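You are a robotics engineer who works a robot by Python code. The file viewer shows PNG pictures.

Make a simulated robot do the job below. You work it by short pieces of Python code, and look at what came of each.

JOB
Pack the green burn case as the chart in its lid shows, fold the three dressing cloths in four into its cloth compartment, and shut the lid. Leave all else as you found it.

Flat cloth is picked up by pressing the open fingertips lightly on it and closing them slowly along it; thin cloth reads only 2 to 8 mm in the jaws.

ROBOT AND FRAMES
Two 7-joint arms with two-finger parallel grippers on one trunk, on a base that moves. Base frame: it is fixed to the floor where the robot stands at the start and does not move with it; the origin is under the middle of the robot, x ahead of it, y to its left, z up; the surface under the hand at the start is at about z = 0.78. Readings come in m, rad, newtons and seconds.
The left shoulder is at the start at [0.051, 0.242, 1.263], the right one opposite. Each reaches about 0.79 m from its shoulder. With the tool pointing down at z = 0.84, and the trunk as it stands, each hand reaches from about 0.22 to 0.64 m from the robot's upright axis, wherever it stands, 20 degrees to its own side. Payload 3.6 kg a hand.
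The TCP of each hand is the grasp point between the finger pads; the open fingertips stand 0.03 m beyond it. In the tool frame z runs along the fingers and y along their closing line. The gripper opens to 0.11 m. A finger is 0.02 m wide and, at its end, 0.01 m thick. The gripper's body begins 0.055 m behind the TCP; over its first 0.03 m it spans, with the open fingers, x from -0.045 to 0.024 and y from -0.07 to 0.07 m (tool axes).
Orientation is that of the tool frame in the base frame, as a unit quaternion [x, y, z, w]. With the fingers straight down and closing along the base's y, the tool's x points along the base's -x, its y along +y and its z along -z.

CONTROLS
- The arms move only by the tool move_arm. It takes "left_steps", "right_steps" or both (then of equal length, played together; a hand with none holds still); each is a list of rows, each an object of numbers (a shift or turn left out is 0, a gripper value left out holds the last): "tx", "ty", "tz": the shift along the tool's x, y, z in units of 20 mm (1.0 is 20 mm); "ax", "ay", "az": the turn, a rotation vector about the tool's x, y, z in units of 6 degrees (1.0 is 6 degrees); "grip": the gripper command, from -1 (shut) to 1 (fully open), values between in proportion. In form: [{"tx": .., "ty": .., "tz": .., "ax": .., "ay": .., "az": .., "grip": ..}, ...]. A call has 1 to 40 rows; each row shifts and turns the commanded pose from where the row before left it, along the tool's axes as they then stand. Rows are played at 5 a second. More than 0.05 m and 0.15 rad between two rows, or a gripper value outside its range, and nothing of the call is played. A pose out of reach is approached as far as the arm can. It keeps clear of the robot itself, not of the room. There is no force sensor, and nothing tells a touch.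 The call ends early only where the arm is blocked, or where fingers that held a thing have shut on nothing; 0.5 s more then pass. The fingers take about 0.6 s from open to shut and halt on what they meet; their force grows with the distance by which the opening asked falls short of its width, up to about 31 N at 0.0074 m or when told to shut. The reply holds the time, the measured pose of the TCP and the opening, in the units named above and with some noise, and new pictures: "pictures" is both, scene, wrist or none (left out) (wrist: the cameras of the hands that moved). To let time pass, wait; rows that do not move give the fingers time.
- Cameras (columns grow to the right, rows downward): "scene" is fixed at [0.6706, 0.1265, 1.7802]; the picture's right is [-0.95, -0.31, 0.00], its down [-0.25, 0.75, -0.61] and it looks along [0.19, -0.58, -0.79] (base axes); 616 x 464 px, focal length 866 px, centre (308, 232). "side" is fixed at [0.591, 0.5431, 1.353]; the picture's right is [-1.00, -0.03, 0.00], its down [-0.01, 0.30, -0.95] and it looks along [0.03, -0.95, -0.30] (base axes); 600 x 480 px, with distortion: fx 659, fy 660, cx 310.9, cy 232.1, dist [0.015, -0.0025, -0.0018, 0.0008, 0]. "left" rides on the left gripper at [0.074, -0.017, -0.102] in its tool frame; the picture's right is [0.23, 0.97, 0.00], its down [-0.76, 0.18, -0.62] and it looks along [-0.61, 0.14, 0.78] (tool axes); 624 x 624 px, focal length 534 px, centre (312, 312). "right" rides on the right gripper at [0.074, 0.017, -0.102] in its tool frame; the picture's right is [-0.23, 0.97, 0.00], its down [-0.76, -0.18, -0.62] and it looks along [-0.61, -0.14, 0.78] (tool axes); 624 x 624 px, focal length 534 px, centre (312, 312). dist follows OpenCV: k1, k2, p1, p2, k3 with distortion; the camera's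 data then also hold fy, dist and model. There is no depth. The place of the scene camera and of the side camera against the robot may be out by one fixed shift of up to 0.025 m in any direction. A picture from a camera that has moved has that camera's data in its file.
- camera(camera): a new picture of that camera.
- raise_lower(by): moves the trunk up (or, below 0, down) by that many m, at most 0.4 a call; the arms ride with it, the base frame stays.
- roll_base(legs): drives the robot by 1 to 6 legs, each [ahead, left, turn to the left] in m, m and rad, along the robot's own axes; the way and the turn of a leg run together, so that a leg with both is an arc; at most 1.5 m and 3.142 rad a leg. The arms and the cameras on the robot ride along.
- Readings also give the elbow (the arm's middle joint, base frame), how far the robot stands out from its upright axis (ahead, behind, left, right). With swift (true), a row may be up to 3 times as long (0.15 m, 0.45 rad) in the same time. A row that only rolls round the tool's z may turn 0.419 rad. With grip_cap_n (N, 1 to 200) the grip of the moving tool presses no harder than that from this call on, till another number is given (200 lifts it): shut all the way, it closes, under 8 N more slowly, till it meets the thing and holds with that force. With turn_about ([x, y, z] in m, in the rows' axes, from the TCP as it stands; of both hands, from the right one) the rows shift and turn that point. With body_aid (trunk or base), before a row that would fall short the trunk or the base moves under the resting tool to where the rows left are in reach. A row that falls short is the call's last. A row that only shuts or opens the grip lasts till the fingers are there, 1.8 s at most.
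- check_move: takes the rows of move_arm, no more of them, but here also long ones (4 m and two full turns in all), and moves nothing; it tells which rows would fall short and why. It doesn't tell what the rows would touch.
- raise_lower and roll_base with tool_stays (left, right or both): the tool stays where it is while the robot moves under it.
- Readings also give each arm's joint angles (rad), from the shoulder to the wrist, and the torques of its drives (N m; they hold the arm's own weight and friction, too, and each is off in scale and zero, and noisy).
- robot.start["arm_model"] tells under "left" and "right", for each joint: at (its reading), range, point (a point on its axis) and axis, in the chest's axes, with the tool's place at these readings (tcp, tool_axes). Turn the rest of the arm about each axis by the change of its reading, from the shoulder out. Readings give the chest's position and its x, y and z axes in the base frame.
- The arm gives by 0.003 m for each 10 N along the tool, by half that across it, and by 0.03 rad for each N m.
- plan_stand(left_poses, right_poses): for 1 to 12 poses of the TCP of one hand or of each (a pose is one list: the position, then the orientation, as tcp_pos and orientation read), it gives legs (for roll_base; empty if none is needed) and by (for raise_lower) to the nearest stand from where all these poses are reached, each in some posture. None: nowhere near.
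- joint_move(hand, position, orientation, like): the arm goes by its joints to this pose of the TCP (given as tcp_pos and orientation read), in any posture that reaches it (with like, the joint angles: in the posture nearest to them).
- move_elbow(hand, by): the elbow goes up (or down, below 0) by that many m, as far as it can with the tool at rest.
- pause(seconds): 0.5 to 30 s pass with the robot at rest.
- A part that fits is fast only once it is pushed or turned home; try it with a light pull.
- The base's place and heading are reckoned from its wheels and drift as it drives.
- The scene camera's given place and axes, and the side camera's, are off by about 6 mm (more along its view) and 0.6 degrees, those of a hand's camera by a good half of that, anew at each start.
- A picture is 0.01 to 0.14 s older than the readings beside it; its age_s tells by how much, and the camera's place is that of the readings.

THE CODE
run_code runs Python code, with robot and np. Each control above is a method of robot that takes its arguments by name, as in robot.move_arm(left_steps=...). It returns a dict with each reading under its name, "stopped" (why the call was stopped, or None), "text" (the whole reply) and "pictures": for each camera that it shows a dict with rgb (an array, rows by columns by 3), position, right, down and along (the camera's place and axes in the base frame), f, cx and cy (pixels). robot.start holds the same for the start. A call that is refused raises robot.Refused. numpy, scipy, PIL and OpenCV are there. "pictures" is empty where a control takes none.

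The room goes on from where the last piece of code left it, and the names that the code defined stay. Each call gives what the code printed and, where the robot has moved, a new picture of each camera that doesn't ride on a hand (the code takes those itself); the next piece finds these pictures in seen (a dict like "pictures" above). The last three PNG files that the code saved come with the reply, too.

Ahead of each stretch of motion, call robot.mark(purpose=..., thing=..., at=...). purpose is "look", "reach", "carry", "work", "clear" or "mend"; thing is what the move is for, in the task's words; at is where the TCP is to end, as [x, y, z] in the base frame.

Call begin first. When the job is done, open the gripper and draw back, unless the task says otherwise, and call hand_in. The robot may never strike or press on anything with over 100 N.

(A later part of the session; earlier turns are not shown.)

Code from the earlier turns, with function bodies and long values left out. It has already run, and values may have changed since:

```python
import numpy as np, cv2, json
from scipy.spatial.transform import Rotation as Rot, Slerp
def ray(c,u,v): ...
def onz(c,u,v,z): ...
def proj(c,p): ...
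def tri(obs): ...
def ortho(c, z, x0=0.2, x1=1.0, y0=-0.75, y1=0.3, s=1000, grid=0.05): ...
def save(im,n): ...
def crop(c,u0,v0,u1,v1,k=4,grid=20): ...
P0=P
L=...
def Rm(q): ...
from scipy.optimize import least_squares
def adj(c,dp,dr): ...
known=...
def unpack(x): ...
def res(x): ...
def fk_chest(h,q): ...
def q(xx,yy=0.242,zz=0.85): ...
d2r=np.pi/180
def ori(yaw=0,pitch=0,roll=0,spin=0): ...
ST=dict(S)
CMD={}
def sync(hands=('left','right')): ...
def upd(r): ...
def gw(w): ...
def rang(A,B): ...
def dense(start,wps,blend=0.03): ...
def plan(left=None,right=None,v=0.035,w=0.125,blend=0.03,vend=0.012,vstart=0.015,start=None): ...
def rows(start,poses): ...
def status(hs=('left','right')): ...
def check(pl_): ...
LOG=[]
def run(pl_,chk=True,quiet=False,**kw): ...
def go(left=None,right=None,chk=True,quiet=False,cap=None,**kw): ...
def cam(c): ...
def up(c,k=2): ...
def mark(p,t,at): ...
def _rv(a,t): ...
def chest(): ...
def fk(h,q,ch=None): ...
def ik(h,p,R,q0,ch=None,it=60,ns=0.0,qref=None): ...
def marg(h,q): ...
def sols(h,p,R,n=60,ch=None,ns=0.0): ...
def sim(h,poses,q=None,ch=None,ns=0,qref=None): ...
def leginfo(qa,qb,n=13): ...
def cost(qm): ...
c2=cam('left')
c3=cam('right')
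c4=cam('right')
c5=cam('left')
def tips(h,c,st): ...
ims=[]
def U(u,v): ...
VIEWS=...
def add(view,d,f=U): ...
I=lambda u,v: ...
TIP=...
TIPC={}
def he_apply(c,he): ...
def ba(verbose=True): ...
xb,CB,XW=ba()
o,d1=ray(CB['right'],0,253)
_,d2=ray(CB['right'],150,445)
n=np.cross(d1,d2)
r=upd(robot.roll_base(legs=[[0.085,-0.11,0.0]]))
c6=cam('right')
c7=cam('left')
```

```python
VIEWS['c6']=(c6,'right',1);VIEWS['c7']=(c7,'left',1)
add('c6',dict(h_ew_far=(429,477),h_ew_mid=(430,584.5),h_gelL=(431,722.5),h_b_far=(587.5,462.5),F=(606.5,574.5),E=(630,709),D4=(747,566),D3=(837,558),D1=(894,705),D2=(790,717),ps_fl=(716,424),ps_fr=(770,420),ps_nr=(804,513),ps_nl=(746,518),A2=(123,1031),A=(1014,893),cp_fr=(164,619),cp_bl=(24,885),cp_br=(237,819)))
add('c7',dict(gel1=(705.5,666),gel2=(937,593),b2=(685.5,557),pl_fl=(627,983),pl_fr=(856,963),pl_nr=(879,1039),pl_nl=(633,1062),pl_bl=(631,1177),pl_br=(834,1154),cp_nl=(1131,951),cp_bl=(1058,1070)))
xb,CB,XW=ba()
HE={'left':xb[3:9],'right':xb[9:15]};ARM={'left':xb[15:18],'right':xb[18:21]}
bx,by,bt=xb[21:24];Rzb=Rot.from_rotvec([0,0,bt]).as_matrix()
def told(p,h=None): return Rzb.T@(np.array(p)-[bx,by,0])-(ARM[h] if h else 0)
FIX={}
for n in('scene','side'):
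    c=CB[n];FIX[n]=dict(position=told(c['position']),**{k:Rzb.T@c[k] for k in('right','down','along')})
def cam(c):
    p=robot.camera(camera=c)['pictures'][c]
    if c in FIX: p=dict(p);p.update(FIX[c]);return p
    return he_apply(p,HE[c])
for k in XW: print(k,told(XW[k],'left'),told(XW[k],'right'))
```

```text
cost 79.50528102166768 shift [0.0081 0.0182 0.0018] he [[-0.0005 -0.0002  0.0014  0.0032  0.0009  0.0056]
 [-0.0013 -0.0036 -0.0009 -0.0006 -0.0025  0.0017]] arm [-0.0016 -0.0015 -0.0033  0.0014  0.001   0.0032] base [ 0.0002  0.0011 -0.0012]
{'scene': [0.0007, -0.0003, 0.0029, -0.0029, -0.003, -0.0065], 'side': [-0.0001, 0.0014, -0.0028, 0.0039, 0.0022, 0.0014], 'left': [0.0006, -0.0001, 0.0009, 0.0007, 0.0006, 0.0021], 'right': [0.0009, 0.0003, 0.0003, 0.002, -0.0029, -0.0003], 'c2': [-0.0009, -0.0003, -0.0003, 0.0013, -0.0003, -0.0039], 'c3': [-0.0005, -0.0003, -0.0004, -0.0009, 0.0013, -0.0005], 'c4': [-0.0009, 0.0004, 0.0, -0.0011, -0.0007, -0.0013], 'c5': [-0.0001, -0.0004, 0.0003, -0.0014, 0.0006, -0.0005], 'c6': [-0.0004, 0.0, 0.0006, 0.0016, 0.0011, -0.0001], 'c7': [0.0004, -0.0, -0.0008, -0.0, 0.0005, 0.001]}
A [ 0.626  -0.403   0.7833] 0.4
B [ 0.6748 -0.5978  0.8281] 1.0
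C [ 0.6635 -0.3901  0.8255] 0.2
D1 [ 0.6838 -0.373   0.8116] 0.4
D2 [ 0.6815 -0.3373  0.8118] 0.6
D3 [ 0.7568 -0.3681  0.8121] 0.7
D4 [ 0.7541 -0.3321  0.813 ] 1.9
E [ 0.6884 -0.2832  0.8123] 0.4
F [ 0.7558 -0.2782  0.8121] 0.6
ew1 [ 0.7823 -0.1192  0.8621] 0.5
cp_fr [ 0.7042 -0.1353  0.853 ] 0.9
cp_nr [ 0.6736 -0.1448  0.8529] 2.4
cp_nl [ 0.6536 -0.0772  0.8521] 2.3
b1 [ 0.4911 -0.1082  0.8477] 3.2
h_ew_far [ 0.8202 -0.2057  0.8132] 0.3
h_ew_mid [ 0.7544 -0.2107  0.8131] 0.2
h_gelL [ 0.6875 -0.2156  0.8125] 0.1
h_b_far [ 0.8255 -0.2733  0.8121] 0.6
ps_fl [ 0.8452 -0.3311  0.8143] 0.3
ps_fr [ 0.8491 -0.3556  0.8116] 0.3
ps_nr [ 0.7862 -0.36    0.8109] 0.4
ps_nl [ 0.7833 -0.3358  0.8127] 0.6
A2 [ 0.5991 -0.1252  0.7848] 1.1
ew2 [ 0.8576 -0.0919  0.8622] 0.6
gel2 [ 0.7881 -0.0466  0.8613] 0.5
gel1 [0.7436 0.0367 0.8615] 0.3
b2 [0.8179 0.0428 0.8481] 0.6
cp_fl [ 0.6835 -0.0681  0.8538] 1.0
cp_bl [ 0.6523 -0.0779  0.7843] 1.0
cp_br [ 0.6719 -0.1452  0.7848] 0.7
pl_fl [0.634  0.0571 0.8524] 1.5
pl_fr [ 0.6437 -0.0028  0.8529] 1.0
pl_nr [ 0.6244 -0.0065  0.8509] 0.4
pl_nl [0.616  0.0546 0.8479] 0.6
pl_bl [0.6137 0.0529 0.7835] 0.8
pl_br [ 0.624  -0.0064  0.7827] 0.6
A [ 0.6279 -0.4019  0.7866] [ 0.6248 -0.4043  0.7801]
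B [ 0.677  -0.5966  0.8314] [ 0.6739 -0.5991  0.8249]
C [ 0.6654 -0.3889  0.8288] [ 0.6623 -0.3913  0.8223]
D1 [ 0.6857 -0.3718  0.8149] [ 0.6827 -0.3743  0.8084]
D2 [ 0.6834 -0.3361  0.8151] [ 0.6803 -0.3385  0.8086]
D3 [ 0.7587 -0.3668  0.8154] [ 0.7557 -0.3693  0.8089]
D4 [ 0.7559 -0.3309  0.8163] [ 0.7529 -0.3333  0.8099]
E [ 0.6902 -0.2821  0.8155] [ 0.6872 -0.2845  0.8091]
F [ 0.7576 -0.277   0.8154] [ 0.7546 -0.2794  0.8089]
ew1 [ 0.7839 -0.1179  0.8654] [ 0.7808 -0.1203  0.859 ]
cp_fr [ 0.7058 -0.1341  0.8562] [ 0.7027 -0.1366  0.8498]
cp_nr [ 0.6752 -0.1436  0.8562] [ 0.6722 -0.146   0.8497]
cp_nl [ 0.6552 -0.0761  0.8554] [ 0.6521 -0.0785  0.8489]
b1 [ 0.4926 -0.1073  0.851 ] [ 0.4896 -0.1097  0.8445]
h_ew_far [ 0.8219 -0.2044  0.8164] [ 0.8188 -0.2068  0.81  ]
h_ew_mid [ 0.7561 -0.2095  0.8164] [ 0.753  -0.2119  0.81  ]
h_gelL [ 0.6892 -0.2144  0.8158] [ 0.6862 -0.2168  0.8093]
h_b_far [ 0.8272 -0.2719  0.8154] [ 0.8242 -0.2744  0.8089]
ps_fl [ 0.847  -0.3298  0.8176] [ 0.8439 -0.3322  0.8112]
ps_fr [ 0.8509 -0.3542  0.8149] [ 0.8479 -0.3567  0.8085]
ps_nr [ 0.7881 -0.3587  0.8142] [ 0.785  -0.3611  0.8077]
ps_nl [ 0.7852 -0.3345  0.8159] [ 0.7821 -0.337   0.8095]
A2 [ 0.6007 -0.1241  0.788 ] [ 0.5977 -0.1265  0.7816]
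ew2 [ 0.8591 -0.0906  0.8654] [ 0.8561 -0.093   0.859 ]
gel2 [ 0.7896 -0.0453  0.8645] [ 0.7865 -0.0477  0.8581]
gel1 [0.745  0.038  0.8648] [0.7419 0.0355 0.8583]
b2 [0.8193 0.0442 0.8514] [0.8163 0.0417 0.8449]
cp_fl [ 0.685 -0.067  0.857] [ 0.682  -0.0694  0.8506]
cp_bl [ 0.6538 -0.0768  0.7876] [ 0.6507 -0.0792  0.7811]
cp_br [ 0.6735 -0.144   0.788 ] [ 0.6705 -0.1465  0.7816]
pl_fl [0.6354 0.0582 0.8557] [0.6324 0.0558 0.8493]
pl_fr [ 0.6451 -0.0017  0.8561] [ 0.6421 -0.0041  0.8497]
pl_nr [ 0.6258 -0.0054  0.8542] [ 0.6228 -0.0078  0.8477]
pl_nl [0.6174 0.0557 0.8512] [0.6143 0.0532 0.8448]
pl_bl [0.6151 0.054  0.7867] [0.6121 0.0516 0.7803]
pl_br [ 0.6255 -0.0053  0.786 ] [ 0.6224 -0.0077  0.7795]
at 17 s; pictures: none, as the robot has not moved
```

```python
from scipy.ndimage import map_coordinates, gaussian_filter
TH=4.1*d2r;ZF=0.8123;ZT=0.7838
HOLE={'ew_far':([0.8202,-0.2057],0.0185),'ew_mid':([0.7544,-0.2107],0.0185),'gelL':([0.6875,-0.2156],0.0145),'b_far':([0.8255,-0.2733],0.0233),'b_mid':([0.7558,-0.2782],0.0233),'gelR':([0.6884,-0.2832],0.0145),'pl':([0.816,-0.3456],(0.0632,0.0243)),'cp':([0.719,-0.3526],(0.0732,0.0358))}
def circ(c,r,n=48,a0=0,a1=360):
    a=np.linspace(a0,a1,n,endpoint=False)*d2r;return np.array(c)+r*np.stack([np.cos(a),np.sin(a),0*a],1),np.stack([-np.sin(a),np.cos(a),0*a],1)
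def seg(a,b,n=12):
    a=np.array(a,float);b=np.array(b,float);t=np.linspace(0.1,0.9,n)[:,None];return a+(b-a)*t,np.tile((b-a)/np.linalg.norm(b-a),(n,1))
def rectc(c,l,w,th):
    e1=np.array([np.cos(th),np.sin(th),0]);e2=np.array([-np.sin(th),np.cos(th),0]);c=np.array(c,float)
    return [c+e1*l/2*s+e2*w/2*t for s,t in((1,1),(1,-1),(-1,-1),(-1,1))]
def cat(xs): return np.vstack([x[0] for x in xs]),np.vstack([x[1] for x in xs])
def rect(c,l,w,th,n=12): k=rectc(c,l,w,th);return cat([seg(k[i],k[(i+1)%4],n) for i in range(4)])
def holem(k,h):
    c,r=HOLE[k];c=told(c+[ZF],h);return circ(c,r) if np.isscalar(r) else rect(c,r[0],r[1],TH-bt)
def edgefit(c,model,prior=(0.004,0.004,0.002),yaw=0.0,rng=(9,5,3),mask=None,thr=2.0):
    """shift (and yaw) of a 3D edge model that best fits the picture"""
    Pm,Tm=model;ctr=Pm.mean(0);im=gaussian_filter(c['rgb'].astype(float),(0.8,0.8,0));x=np.zeros(4)
    def tf(x): Rz=_rv(np.array([0,0,1.]),x[3]);return (Pm-ctr)@Rz.T+ctr+x[:3],Tm@Rz.T
    for rg in rng:
        Pp,Tt=tf(x);uv=proj(c,Pp);t=proj(c,Pp+1e-4*Tt)-uv;t/=np.linalg.norm(t,axis=1)[:,None]+1e-12;nrm=np.stack([-t[:,1],t[:,0]],1)
        s=np.arange(-rg,rg+0.01,0.25);G=0
        for off in(-1.2,0,1.2):
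            q_=uv[:,None]+nrm[:,None]*s[None,:,None]+t[:,None]*off-0.5
            G=G+np.stack([map_coordinates(im[...,k],[q_[...,1],q_[...,0]],order=1) for k in range(3)],-1)/3
        g=np.linalg.norm(np.gradient(G,0.25,axis=1),axis=2);j=(g*np.exp(-0.5*(s/(rg*0.9))**2)).argmax(1);gm=g[np.arange(len(j)),j]
        ok=(gm>thr)&(j>0)&(j<len(s)-1)&(uv>3).all(1)&(uv[:,0]<im.shape[1]-3)&(uv[:,1]<im.shape[0]-3)
        if mask is not None: ok&=mask(uv)
        tg=uv+nrm*s[j][:,None]
        f=lambda x:np.concatenate([((proj(c,tf(x)[0])-tg)*nrm).sum(1)[ok]/1.5,x[:3]/np.array(prior),[x[3]/max(yaw,1e-6)]])
        x=least_squares(f,x,loss='cauchy',f_scale=0.6 if rg<6 else 1.5,x_scale=0.002).x
    r_=np.abs(((proj(c,tf(x)[0])-tg)*nrm).sum(1))[ok]
    return x,tf(x)[0],(int(ok.sum()),int((r_<1).sum()))
def show(c,sets,k=None,name='a.png',pad=40,flip=None):
    uv=np.vstack([proj(c,s) for s in sets]);H,W=c['rgb'].shape[:2]
    u0,v0=np.maximum(uv.min(0)-pad,0).astype(int);u1,v1=np.minimum(uv.max(0)+pad,[W,H]).astype(int)
    k=k or max(2,min(8,int(1200/max(u1-u0,v1-v0))));im=crop(c,u0,v0,u1,v1,k,0)
    for s,col in zip(sets,[(255,0,0),(0,255,255),(255,255,0),(255,0,255)]*3):
        for u,v in proj(c,s): cv2.circle(im,(int((u-u0)*k),int((v-v0)*k)),1,col,-1)
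    if (H==624 if flip is None else flip): im=np.ascontiguousarray(im[::-1,::-1])
    if name: save(im,name)
    return im
def tcp_for(g,R,d=0.017): return np.array(g)-d*R[:,2]
def simchk(pl_):
    for h,ps in pl_.items():
        o=sim(h,ps);E=np.array([x[2][3] for x in o]);W=np.array([x[2][5] for x in o])
        print(' sim',h,'n',len(ps),'err',round(max(x[1] for x in o),4),'elbow ymin',E[:,1].min().round(3),'zmin',E[:,2].min().round(3),'wrist ymin',W[:,1].min().round(3),'margin',np.min([marg(h,x[0]) for x in o],0).round(2),'q',o[-1][0].round(2))
        if h=='right' and (E[:,1].min()<-0.578 or W[:,1].min()<-0.585): raise RuntimeError('machine')
        if E[:,2].min()<0.9: raise RuntimeError('elbow low')
def go(left=None,right=None,chk=True,quiet=False,cap=None,dry=False,**kw):
    pl_=plan(left,right,**kw);simchk(pl_)
    if dry: print(check(pl_));return
    return run(pl_,chk,quiet,**({'grip_cap_n':cap} if cap else {}))
Z=np.array([0,0,1.])
x,pp,n=edgefit(he_apply(c6,HE['right']),cat([holem(k,'right') for k in HOLE]));print(x,n)
for k in HOLE: print(k,edgefit(he_apply(c6,HE['right']),(holem(k,'right')[0]+x[:3],holem(k,'right')[1]),prior=(.004,.004,1e-5),rng=(4,2))[::2])
b1=told(XW['b1'],'right');Rg=ori(25,20);G=tcp_for(b1-0.013*Z,Rg)
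mark('reach','bandage',G)
go(right=[(G+0.05*Z,Rg,gw(0.075))],left=[([0.58,0.22,1.02],None)])
c=cam('right');x,pp,n=edgefit(c,circ(b1,0.0205),rng=(14,6,3));print(x,n);show(c,[circ(b1,0.0205)[0],pp,circ(b1+x[:3]-0.064*Z,0.0215)[0]])
```

```text
[-0.0003 -0.0005  0.001  -0.    ] (384, 378)
ew_far (array([ 0.0004, -0.0004,  0.    ,  0.    ]), (48, 48))
ew_mid (array([ 0.0006, -0.0001,  0.    ,  0.    ]), (48, 48))
gelL (array([-0.    , -0.0001,  0.    , -0.    ]), (48, 48))
b_far (array([-0.0003, -0.    ,  0.    ,  0.    ]), (48, 48))
b_mid (array([-0.0002, -0.0002,  0.    , -0.    ]), (48, 48))
gelR (array([-0.0001, -0.    ,  0.    ,  0.    ]), (48, 48))
pl (array([-0.0002,  0.0002,  0.    , -0.    ]), (48, 48))
cp (array([-0.0005,  0.0003,  0.    , -0.    ]), (48, 48))
 sim left n 8 err 0.0002 elbow ymin 0.331 zmin 1.123 wrist ymin 0.077 margin [0.46 1.18 0.8  0.53 0.31 0.77 1.41] q [ 2.51  1.16 -1.77  1.95  2.55 -2.09  1.33]
 sim right n 8 err 0.0 elbow ymin -0.539 zmin 1.182 wrist ymin -0.272 margin [0.39 0.66 0.68 0.22 0.33 1.16 1.  ] q [ 2.39  0.25 -1.84  2.29  1.88 -1.36  2.  ]
left tcp [0.579, 0.2197, 1.0207] err [-1.  -0.3  0.7] rot 0.0 w 0.1098 elbow [0.339, 0.408, 1.1231] q [2.512, 1.159, -1.766, 1.953, 2.557, -2.094, 1.339]
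right tcp [0.4843, -0.112, 0.8973] err [-0.   0.1 -0.2] rot 0.2 w 0.0745 elbow [0.485, -0.4018, 1.183] q [2.391, 0.255, -1.843, 2.292, 1.881, -1.36, 2.005]
t 20.1 chest [0.1941, -0.1083, 1.0443] [0.9529, -0.0017, -0.3033] base [0.0853, -0.108, -0.004] out [0.53, 0.33, 0.58, 0.36]
[-0.0096 -0.0019  0.0132  0.    ] (47, 41)
at 20 s; pictures: scene, side, a.png
```

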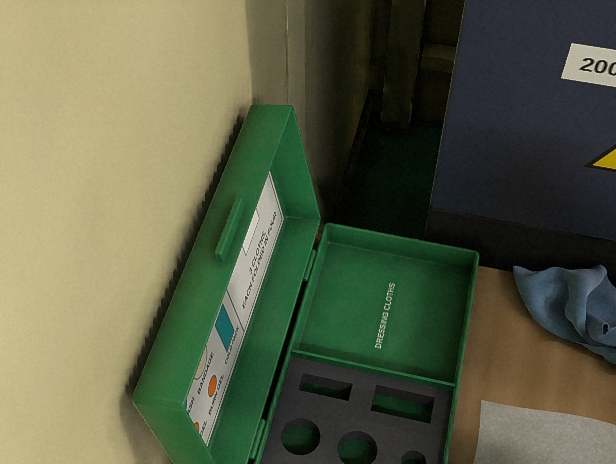

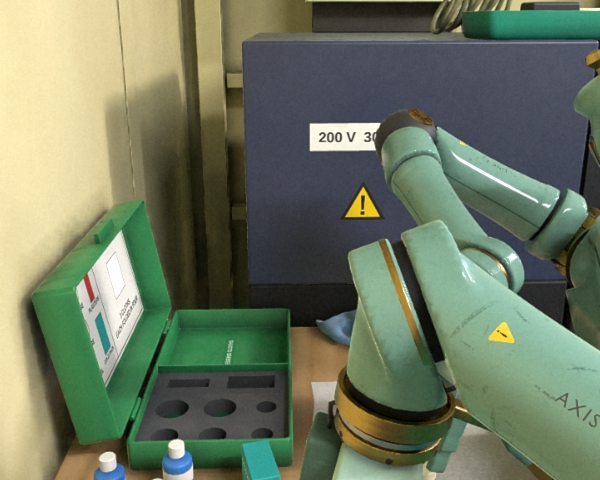

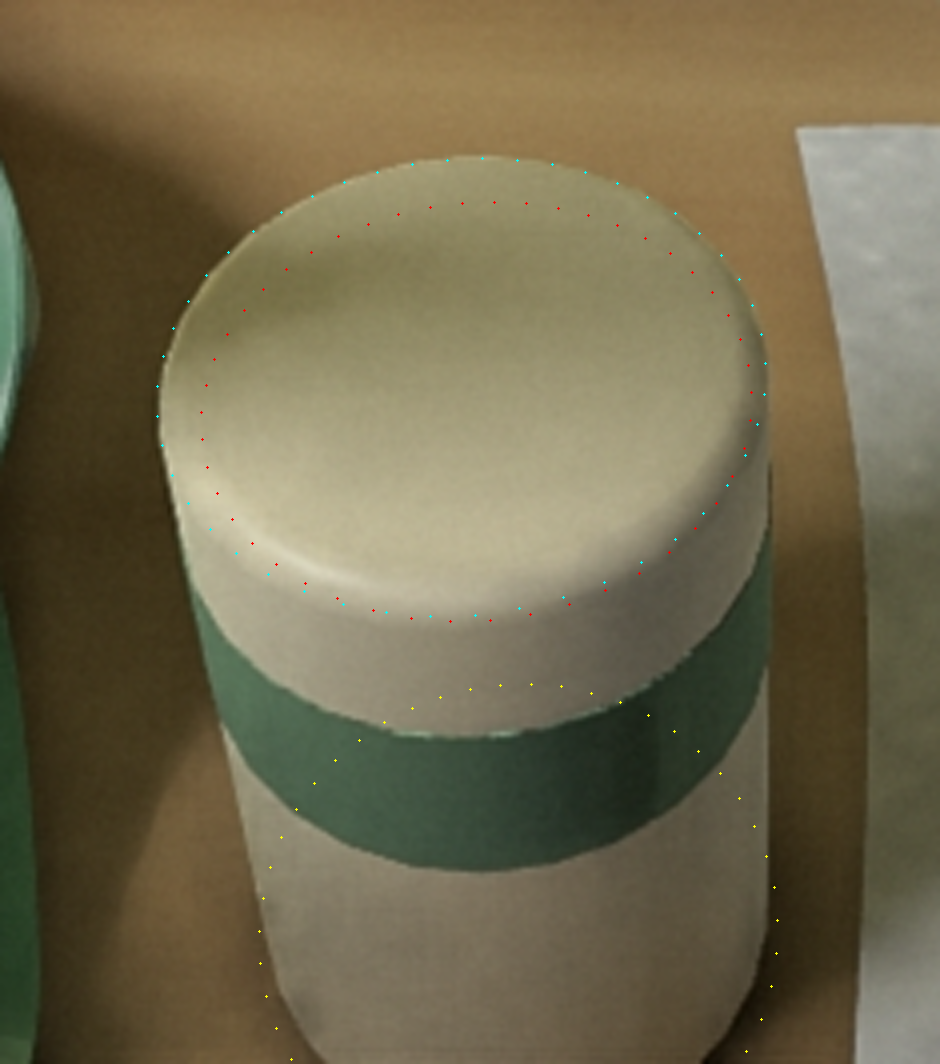

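```python
def cyl(c,base,r,h,top=True,n=40,e=0.0015):
    """visible outline of an upright cylinder"""
    base=np.array(base,float);d=np.array(c['position'])-base;a=np.degrees(np.arctan2(d[1],d[0]));b=np.degrees(np.arccos(r/np.hypot(d[0],d[1])))
    xs=[circ(base+e*0.3*Z,r-e*0.3,n,a-b+10,a+b-10)]
    for s in(-1,1):
        p=base+r*np.array([np.cos((a+s*b)*d2r),np.sin((a+s*b)*d2r),0]);xs.append(seg(p,p+h*Z,14))
    if top: xs.append(circ(base+(h-e*0.3)*Z,r-e*0.3,n,a+b+10,a+360-b-10))
    return cat(xs)
bb=b1.copy();bb[2]=told([0,0,ZT],'right')[2]
for r_ in(0.021,0.0215,0.022,0.0225):
  for h_ in(0.064,0.066,0.068):
    x,pp,n=edgefit(c,cyl(c,bb+[0.001,0.001,0],r_,h_),rng=(10,5,3),prior=(.004,.004,.002));print(r_,h_,x,n)
x,pp,n=edgefit(c,cyl(c,bb+[0.001,0.001,0],0.022,0.066),rng=(10,5,3));show(c,[pp]);
```

```text
0.021 0.064 [-0.0087 -0.0024  0.012   0.    ] (79, 79)
0.021 0.066 [-0.0083 -0.0023  0.0097  0.    ] (77, 71)
0.021 0.068 [-0.0082 -0.0023  0.0076  0.    ] (76, 66)
0.0215 0.064 [-0.0068 -0.0019  0.0098 -0.    ] (80, 79)
0.0215 0.066 [-0.0061 -0.0016  0.0073  0.    ] (79, 78)
0.0215 0.068 [-0.0058 -0.0015  0.005   0.    ] (77, 70)
0.022 0.064 [-0.0047 -0.0013  0.0075 -0.    ] (81, 78)
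0.022 0.066 [-0.0042 -0.0011  0.0051 -0.    ] (80, 77)
0.022 0.068 [-0.0036 -0.0009  0.0025  0.    ] (79, 75)
0.0225 0.064 [-0.0023 -0.0005  0.0048 -0.    ] (83, 67)
0.0225 0.066 [-0.0022 -0.0005  0.0028 -0.    ] (81, 80)
0.0225 0.068 [-0.0016 -0.0003  0.0003 -0.    ] (79, 78)
at 20 s; pictures: a.png
```

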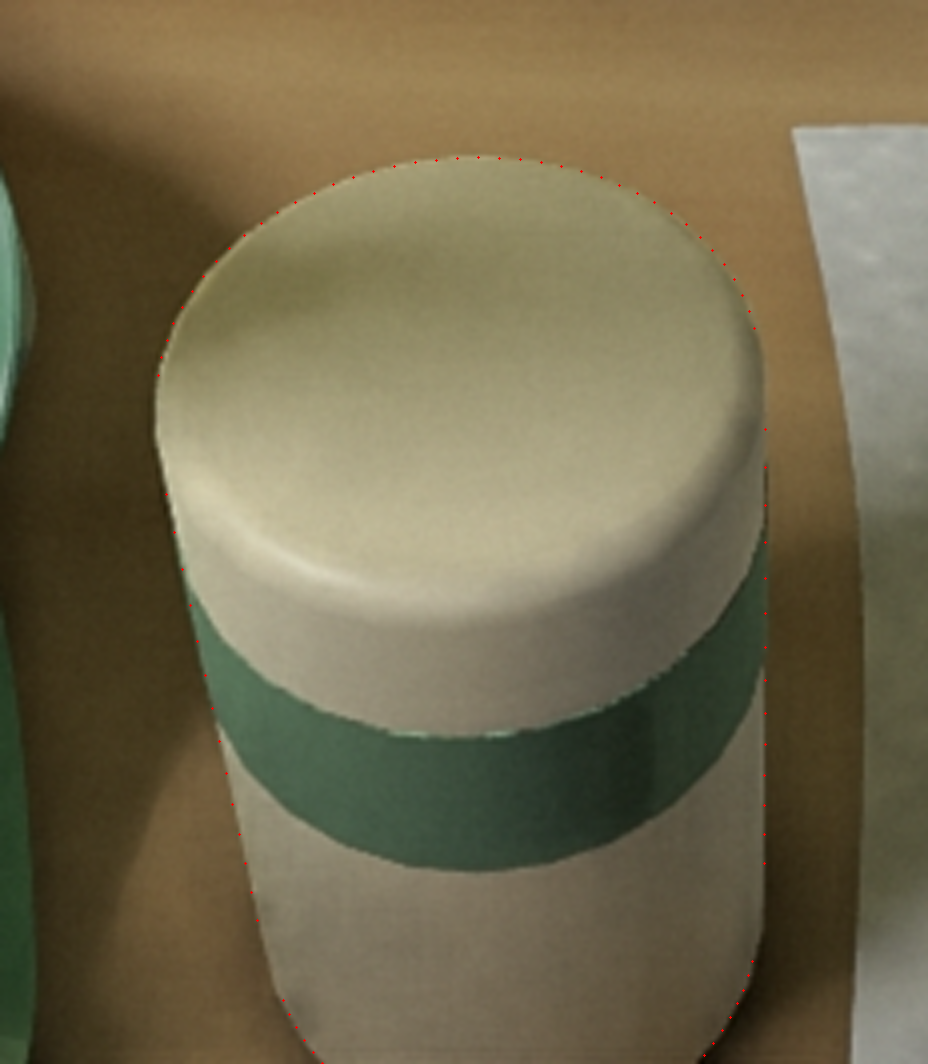

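```python
base=np.array([0.4888,-0.1091,0.7812]);G=tcp_for(base+0.052*Z,Rg)
mark('reach','bandage',G)
go(right=[(G,Rg,gw(0.062))],v=0.02,vend=0.008)
go(right=[(None,None,-1)],cap=12,chk=False)
c=cam('right');save(up(c),'a.png')
```

```text
sim right n 4 err 0.0001 elbow ymin -0.399 zmin 1.151 wrist ymin -0.139 margin [0.6  0.61 0.63 0.22 1.02 1.51 0.91] q [ 2.28  0.21 -1.93  2.3   1.7  -1.34  2.09]
right tcp [0.4831, -0.112, 0.8487] err [-0.4 -0.4 -0.5] rot 0.1 w 0.0616 elbow [0.502, -0.3889, 1.1521] q [2.285, 0.209, -1.934, 2.3, 1.696, -1.337, 2.091]
t 21.6 chest [0.1941, -0.1083, 1.0443] [0.9529, -0.0017, -0.3033] base [0.0853, -0.108, -0.004] out [0.53, 0.33, 0.58, 0.35]
 sim right n 2 err 0.0 elbow ymin -0.389 zmin 1.152 wrist ymin -0.139 margin [0.68 0.61 0.63 0.22 1.17 1.53 0.91] q [ 2.28  0.21 -1.93  2.3   1.7  -1.34  2.09]
right tcp [0.4833, -0.1121, 0.8491] err [-0.2 -0.5 -0.1] rot 0.1 w 0.0433 elbow [0.501, -0.39, 1.152] q [2.286, 0.211, -1.934, 2.3, 1.698, -1.335, 2.087]
t 23.1 chest [0.1941, -0.1083, 1.0443] [0.9529, -0.0017, -0.3033] base [0.0854, -0.108, -0.004] out [0.53, 0.33, 0.58, 0.36]
at 23 s; pictures: scene, side, a.png
```

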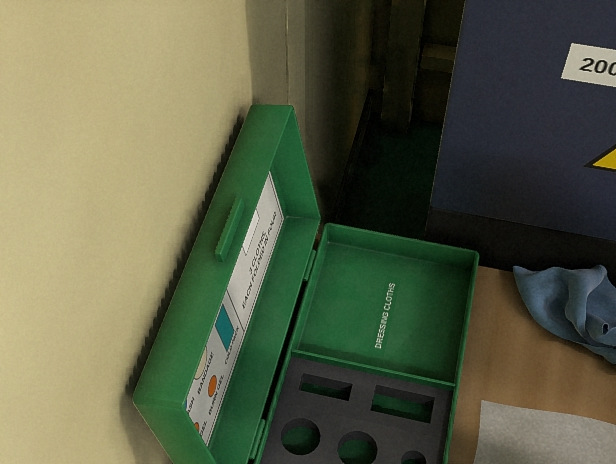

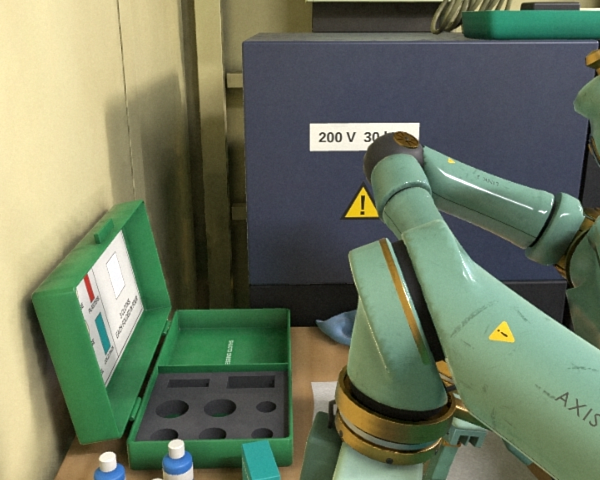

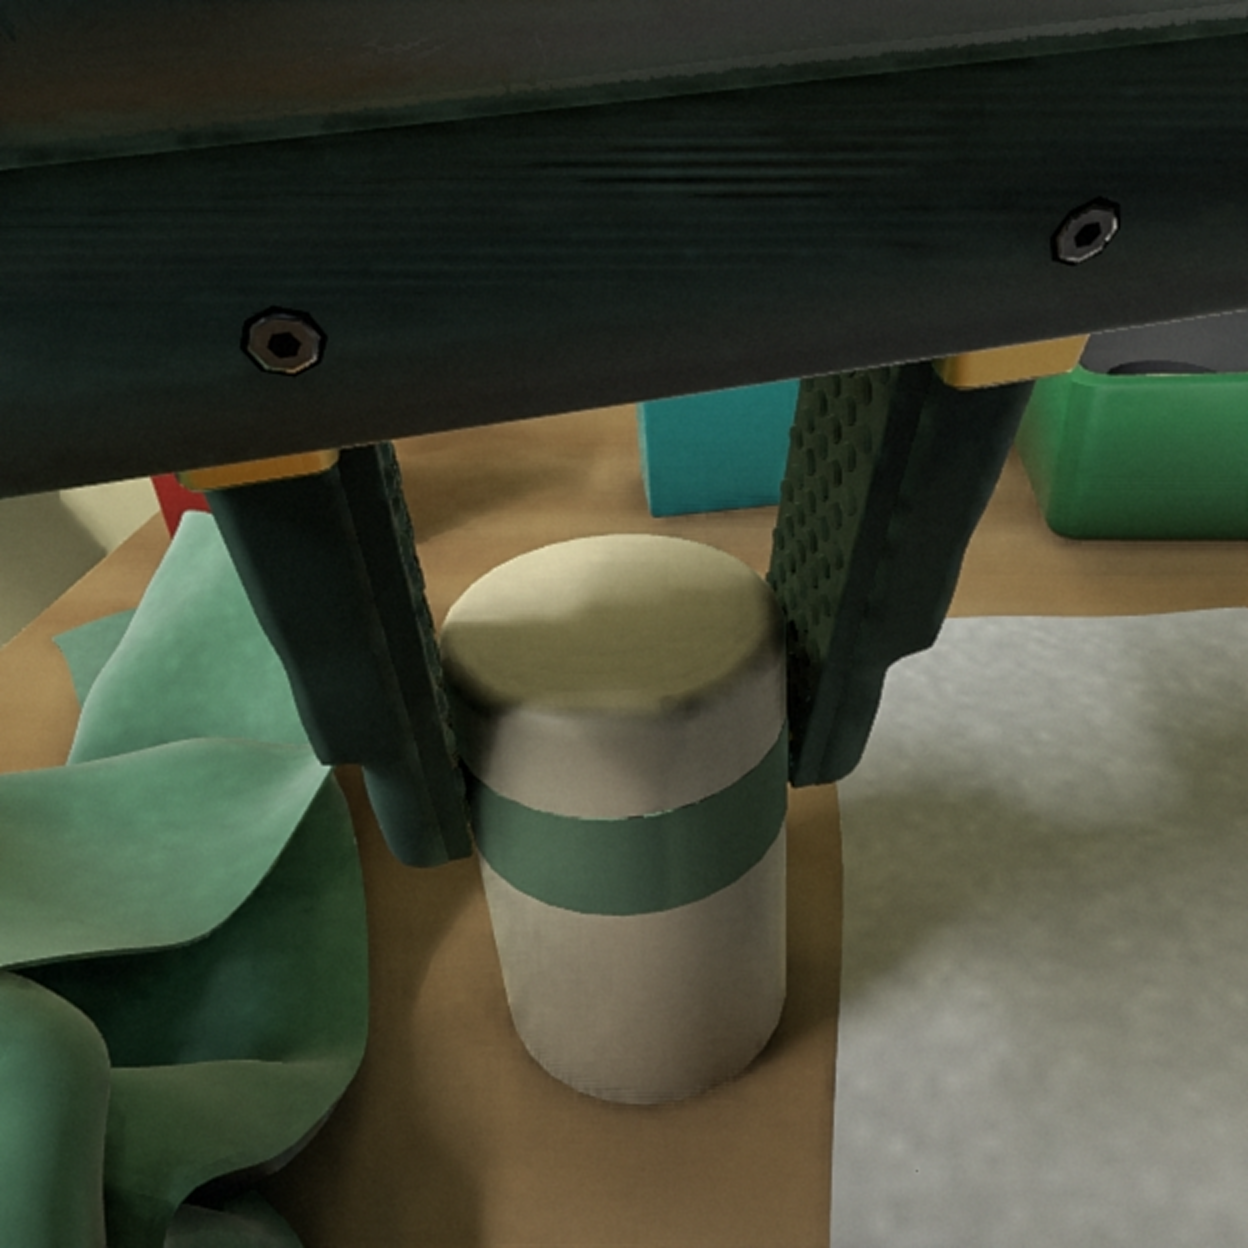

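```python
def tool(h): return np.array(ST[h+'_tcp_pos']),Rm(ST[h+'_orientation'])
for r_,h_ in((0.022,0.066),(0.022,0.067),(0.0225,0.067),(0.0225,0.068)):
    x,pp,n=edgefit(c,cyl(c,base,r_,h_),rng=(10,5,3),prior=(.004,.004,.002));print(r_,h_,base+x[:3],n)
x,pp,n=edgefit(c,cyl(c,base,0.0222,0.067),rng=(10,5,3),prior=(.004,.004,.002))
p,R=tool('right');OFF=R.T@(base+x[:3]-p);print(OFF)
Rp=ori(7,20);hb=told(HOLE['b_far'][0]+[ZF],'right');T=hb+0.012*Z-Rp@OFF
mark('carry','bandage',T-0.036*Z)
g0=CMD['right'][0]
go(right=[(g0+0.085*Z,Rg),([T[0],T[1],g0[2]+0.085],Rp),(T,Rp)],blend=0.04)
c=cam('right');save(up(c),'a.png');sc=cam('scene');sd=cam('side')
```

```text
0.022 0.066 [ 0.4871 -0.1104  0.7831] (108, 60)
0.022 0.067 [ 0.488  -0.1101  0.7817] (108, 68)
0.0225 0.067 [ 0.4891 -0.1097  0.7808] (107, 63)
0.0225 0.068 [ 0.49   -0.1095  0.7794] (108, 67)
[ 0.0179 -0.0002  0.0656]
 sim right n 16 err 0.0002 elbow ymin -0.476 zmin 1.085 wrist ymin -0.283 margin [0.53 0.62 0.66 0.21 0.77 1.38 0.94] q [ 2.06  0.37 -1.83  1.06  2.02 -1.41  0.98]
right tcp [0.8181, -0.2749, 0.8899] err [-0.5  0.   1. ] rot 0.2 w 0.0433 elbow [0.5101, -0.44, 1.0807] q [2.046, 0.379, -1.791, 1.075, 2.002, -1.433, 1.0]
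t 27.4 chest [0.1946, -0.1084, 1.0435] [0.9525, -0.0017, -0.3045] base [0.0853, -0.108, -0.004] out [0.76, 0.33, 0.58, 0.4]
at 27 s; pictures: scene, side, a.png
```

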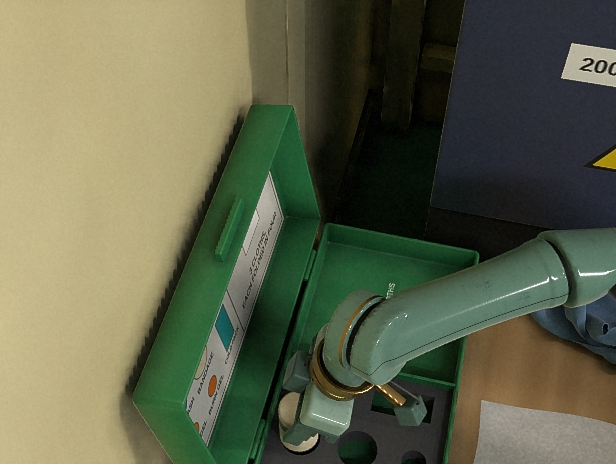

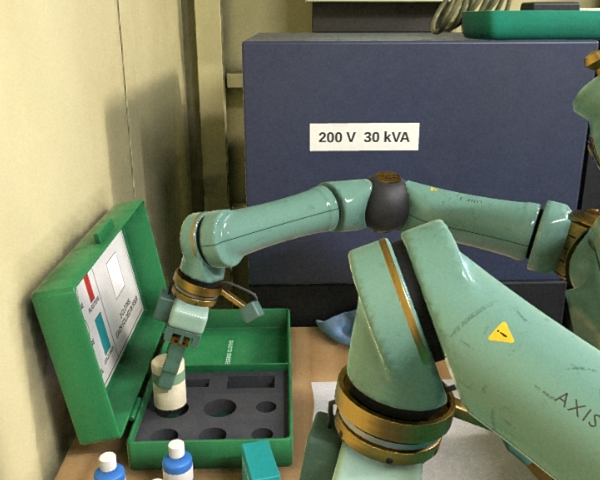

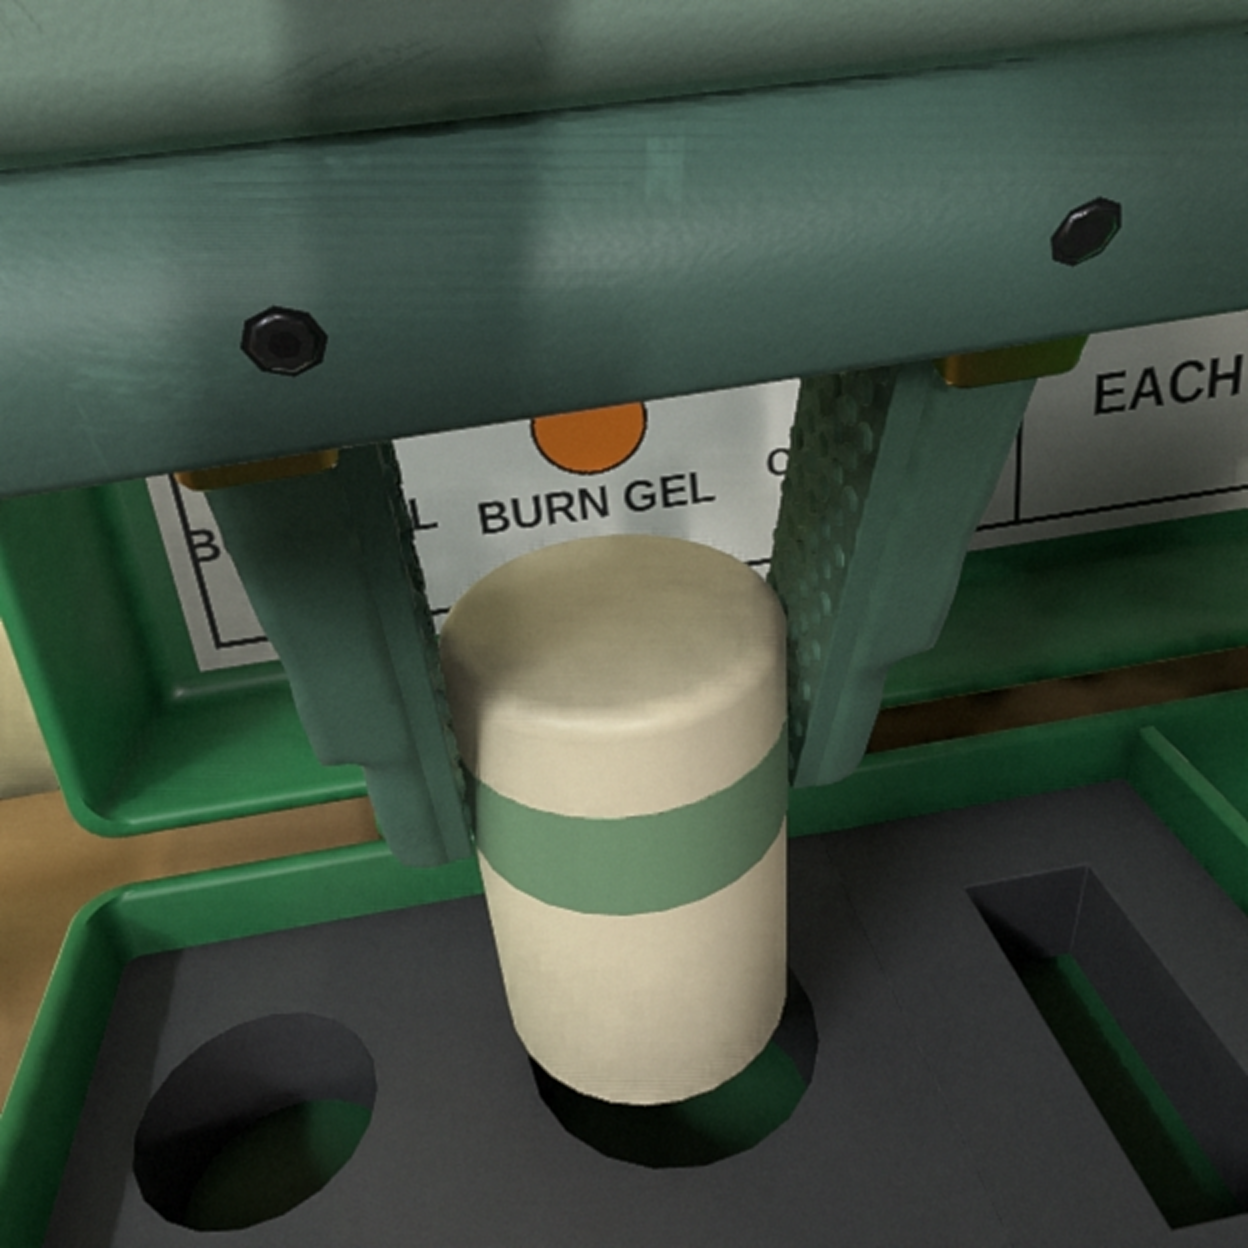

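```python
def locate(c,h,keys,part,show_=True,pre=np.zeros(3)):
    ms=[holem(k,h) for k in keys]
    for k,a0,a1 in part:
        cc,r=HOLE[k];ms.append(circ(told(cc+[ZF],h),r,30,a0,a1))
    m=cat(ms);m=(m[0]+pre,m[1]);x,pp,n=edgefit(c,m,prior=(.004,.004,.003),rng=(16,8,4,2),yaw=0.004,thr=1.0);x[:3]+=pre
    return x,pp,n
x,pp,n=locate(c,'right',['ew_far','pl'],[('b_far',130,280)]);print(x,n)
p,R=tool('right');bot=p+R@OFF;print('bottom',bot,'hole',hb+x[:3])
x2,pp2,n2=edgefit(c,cyl(c,bot,0.0222,0.067),rng=(6,3),prior=(.004,.004,.0005));print(x2,n2)
show(c,[pp,pp2,circ([bot[0],bot[1],hb[2]+x[2]],0.0222)[0]],k=3)
dW=told([0,0,0])-told([0,0,0],'right')
show(sd,[holem('b_far',None)[0],holem('b_mid',None)[0],cyl(sd,bot+dW-x[:3],0.0222,0.067)[0]],k=10,name='b.png',pad=12);
```

```text
[ 0.0007 -0.0031 -0.0028 -0.0021] (113, 67)
bottom [ 0.8237 -0.2742  0.8221] hole [ 0.8249 -0.2775  0.8063]
[-0.0005  0.0002 -0.0003 -0.    ] (106, 67)
at 27 s; pictures: a.png, b.png
```

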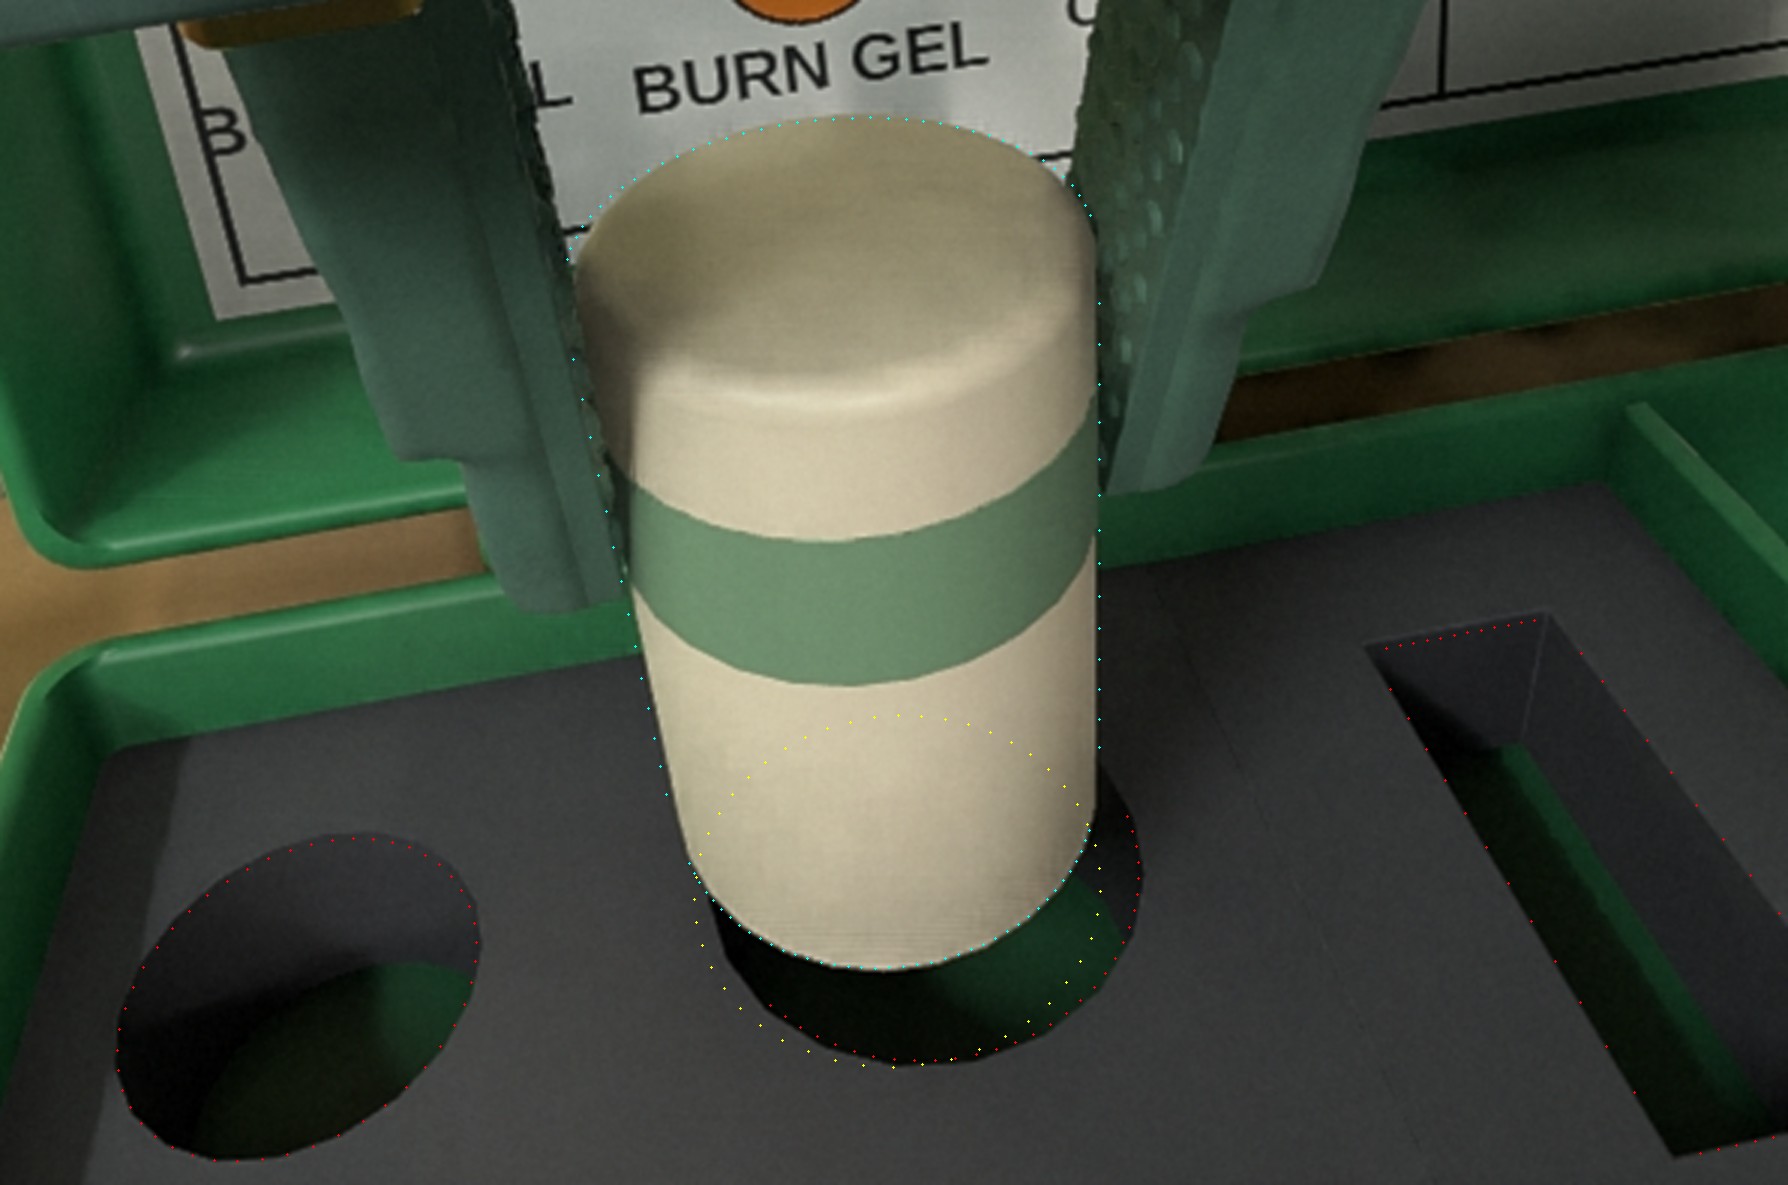

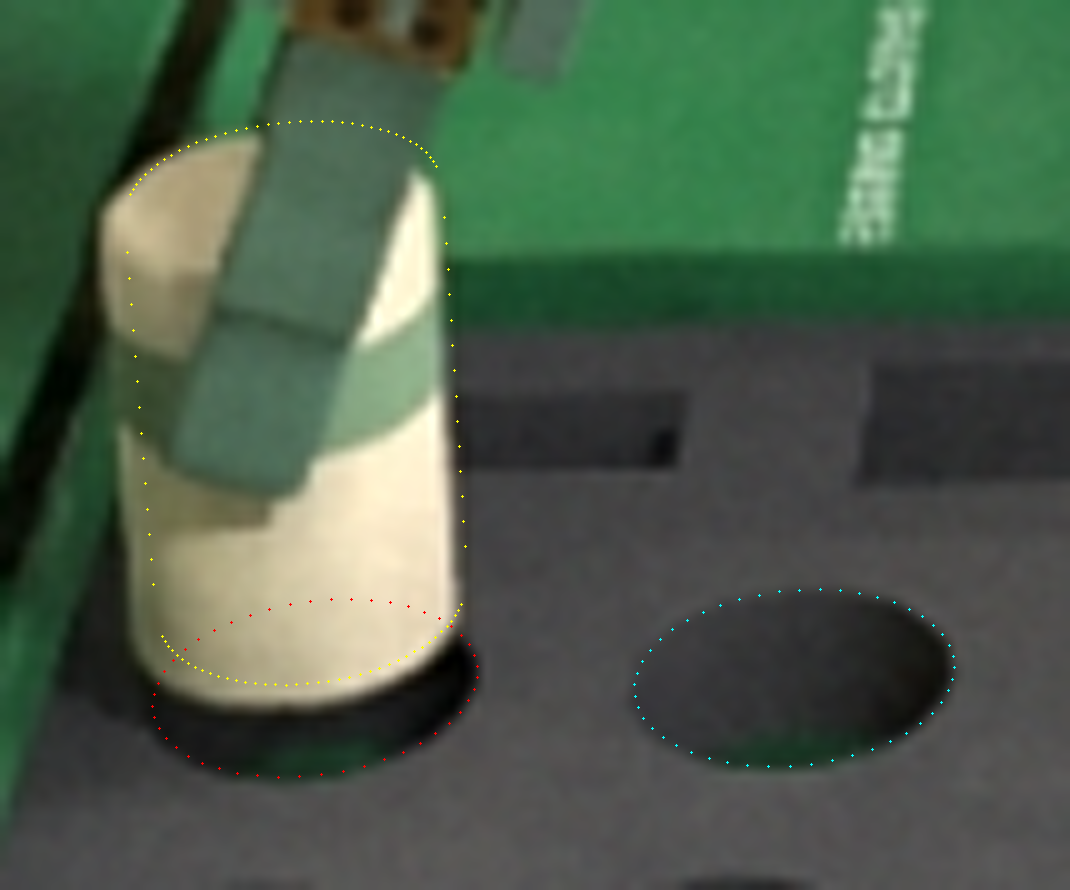

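```python
xs_,pps,ns_=edgefit(sd,cat([holem(k,None) for k in('b_mid','ew_mid','gelL','gelR','cp','ew_far')]),prior=(.003,1e-5,.003),rng=(3,2),thr=1.0);print('side holes',xs_,ns_)
m=cyl(sd,bot+dW-x[:3]+[0.002,0,-0.003],0.0228,0.067,top=False)
x3,pp3,n3=edgefit(sd,m,prior=(.004,1e-5,.004),rng=(4,2));print(x3[:3]+[0.002,0,-0.003]-xs_[:3],n3)
print('ray',(bot-c['position'])/np.linalg.norm(bot-c['position']))
xh,pph,nh=edgefit(c,(cat([holem('ew_far','right'),holem('pl','right'),circ(hb,0.0233,30,130,280)])[0]+x[:3],cat([holem('ew_far','right'),holem('pl','right'),circ(hb,0.0233,30,130,280)])[1]),prior=(.01,.01,.01),rng=(4,3,2),yaw=0.01,thr=1.0);print(xh,nh)
show(sd,[pps,pp3],k=7,name='b.png',pad=12);
```

```text
side holes [ 0.0007  0.     -0.0003 -0.    ] (286, 266)
[ 0.0018 -0.     -0.003 ] (68, 67)
ray [ 0.6437 -0.0187 -0.765 ]
[-0.      0.      0.     -0.0023] (113, 70)
at 27 s; pictures: b.png
```

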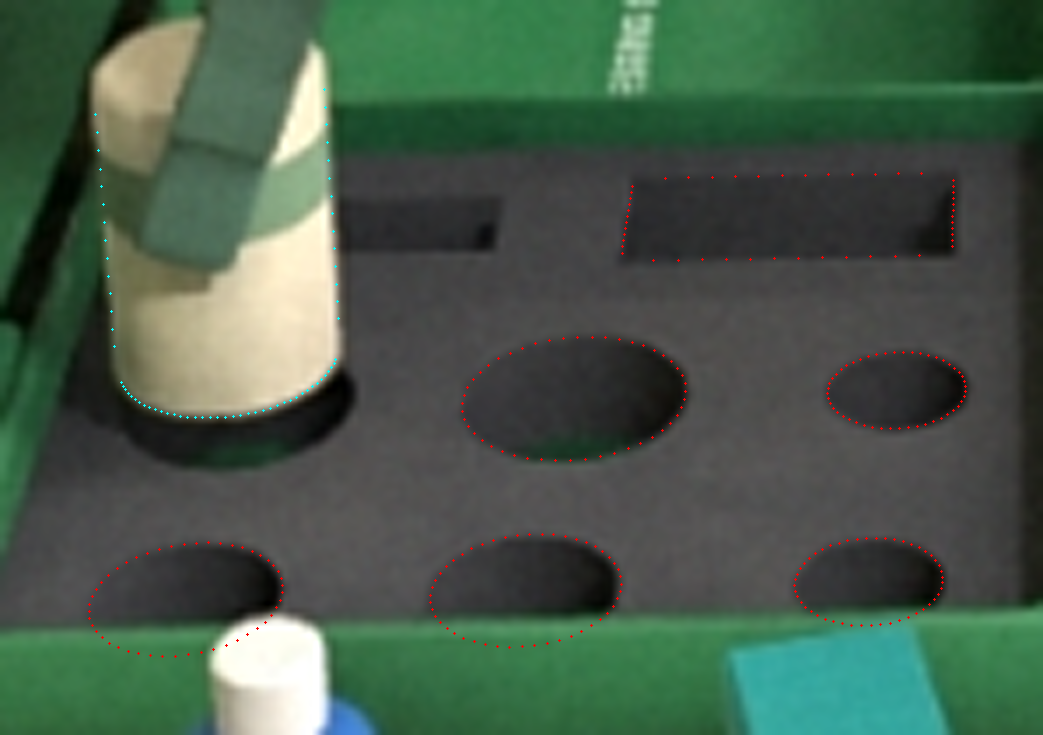

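```python
T0=CMD['right'][0].copy();d=np.array([-0.0006,-0.0033,0])
go(right=[(T0+d-0.004*Z,None),(T0+d-0.021*Z,None)],v=0.006,vend=0.005,vstart=0.005,blend=0)
c_=cam('right');print(ST['right_joint torques'],LOG[-2]['right_joint torques'])
save(np.hstack([up(c)[400:,300:950],up(c_)[400:,300:950]]),'a.png')
```

```text
sim right n 4 err 0.0 elbow ymin -0.442 zmin 1.07 wrist ymin -0.286 margin [0.93 0.79 0.76 1.04 0.87 1.44 2.01] q [ 2.01  0.39 -1.8   1.08  1.96 -1.39  0.99]
right tcp [0.8171, -0.2782, 0.8684] err [-0.9  0.   0.5] rot 0.1 w 0.0433 elbow [0.51, -0.4442, 1.0698] q [2.011, 0.393, -1.796, 1.091, 1.96, -1.391, 0.997]
t 28.8 chest [0.1945, -0.1084, 1.0435] [0.9525, -0.0017, -0.3044] base [0.0853, -0.108, -0.004] out [0.76, 0.33, 0.58, 0.41]
[20.69, -0.63, 7.58, -2.15, 0.2, 0.1, -0.12] [20.74, -0.18, 7.06, -2.31, 0.24, 0.17, -0.09]
at 29 s; pictures: scene, side, a.png
```

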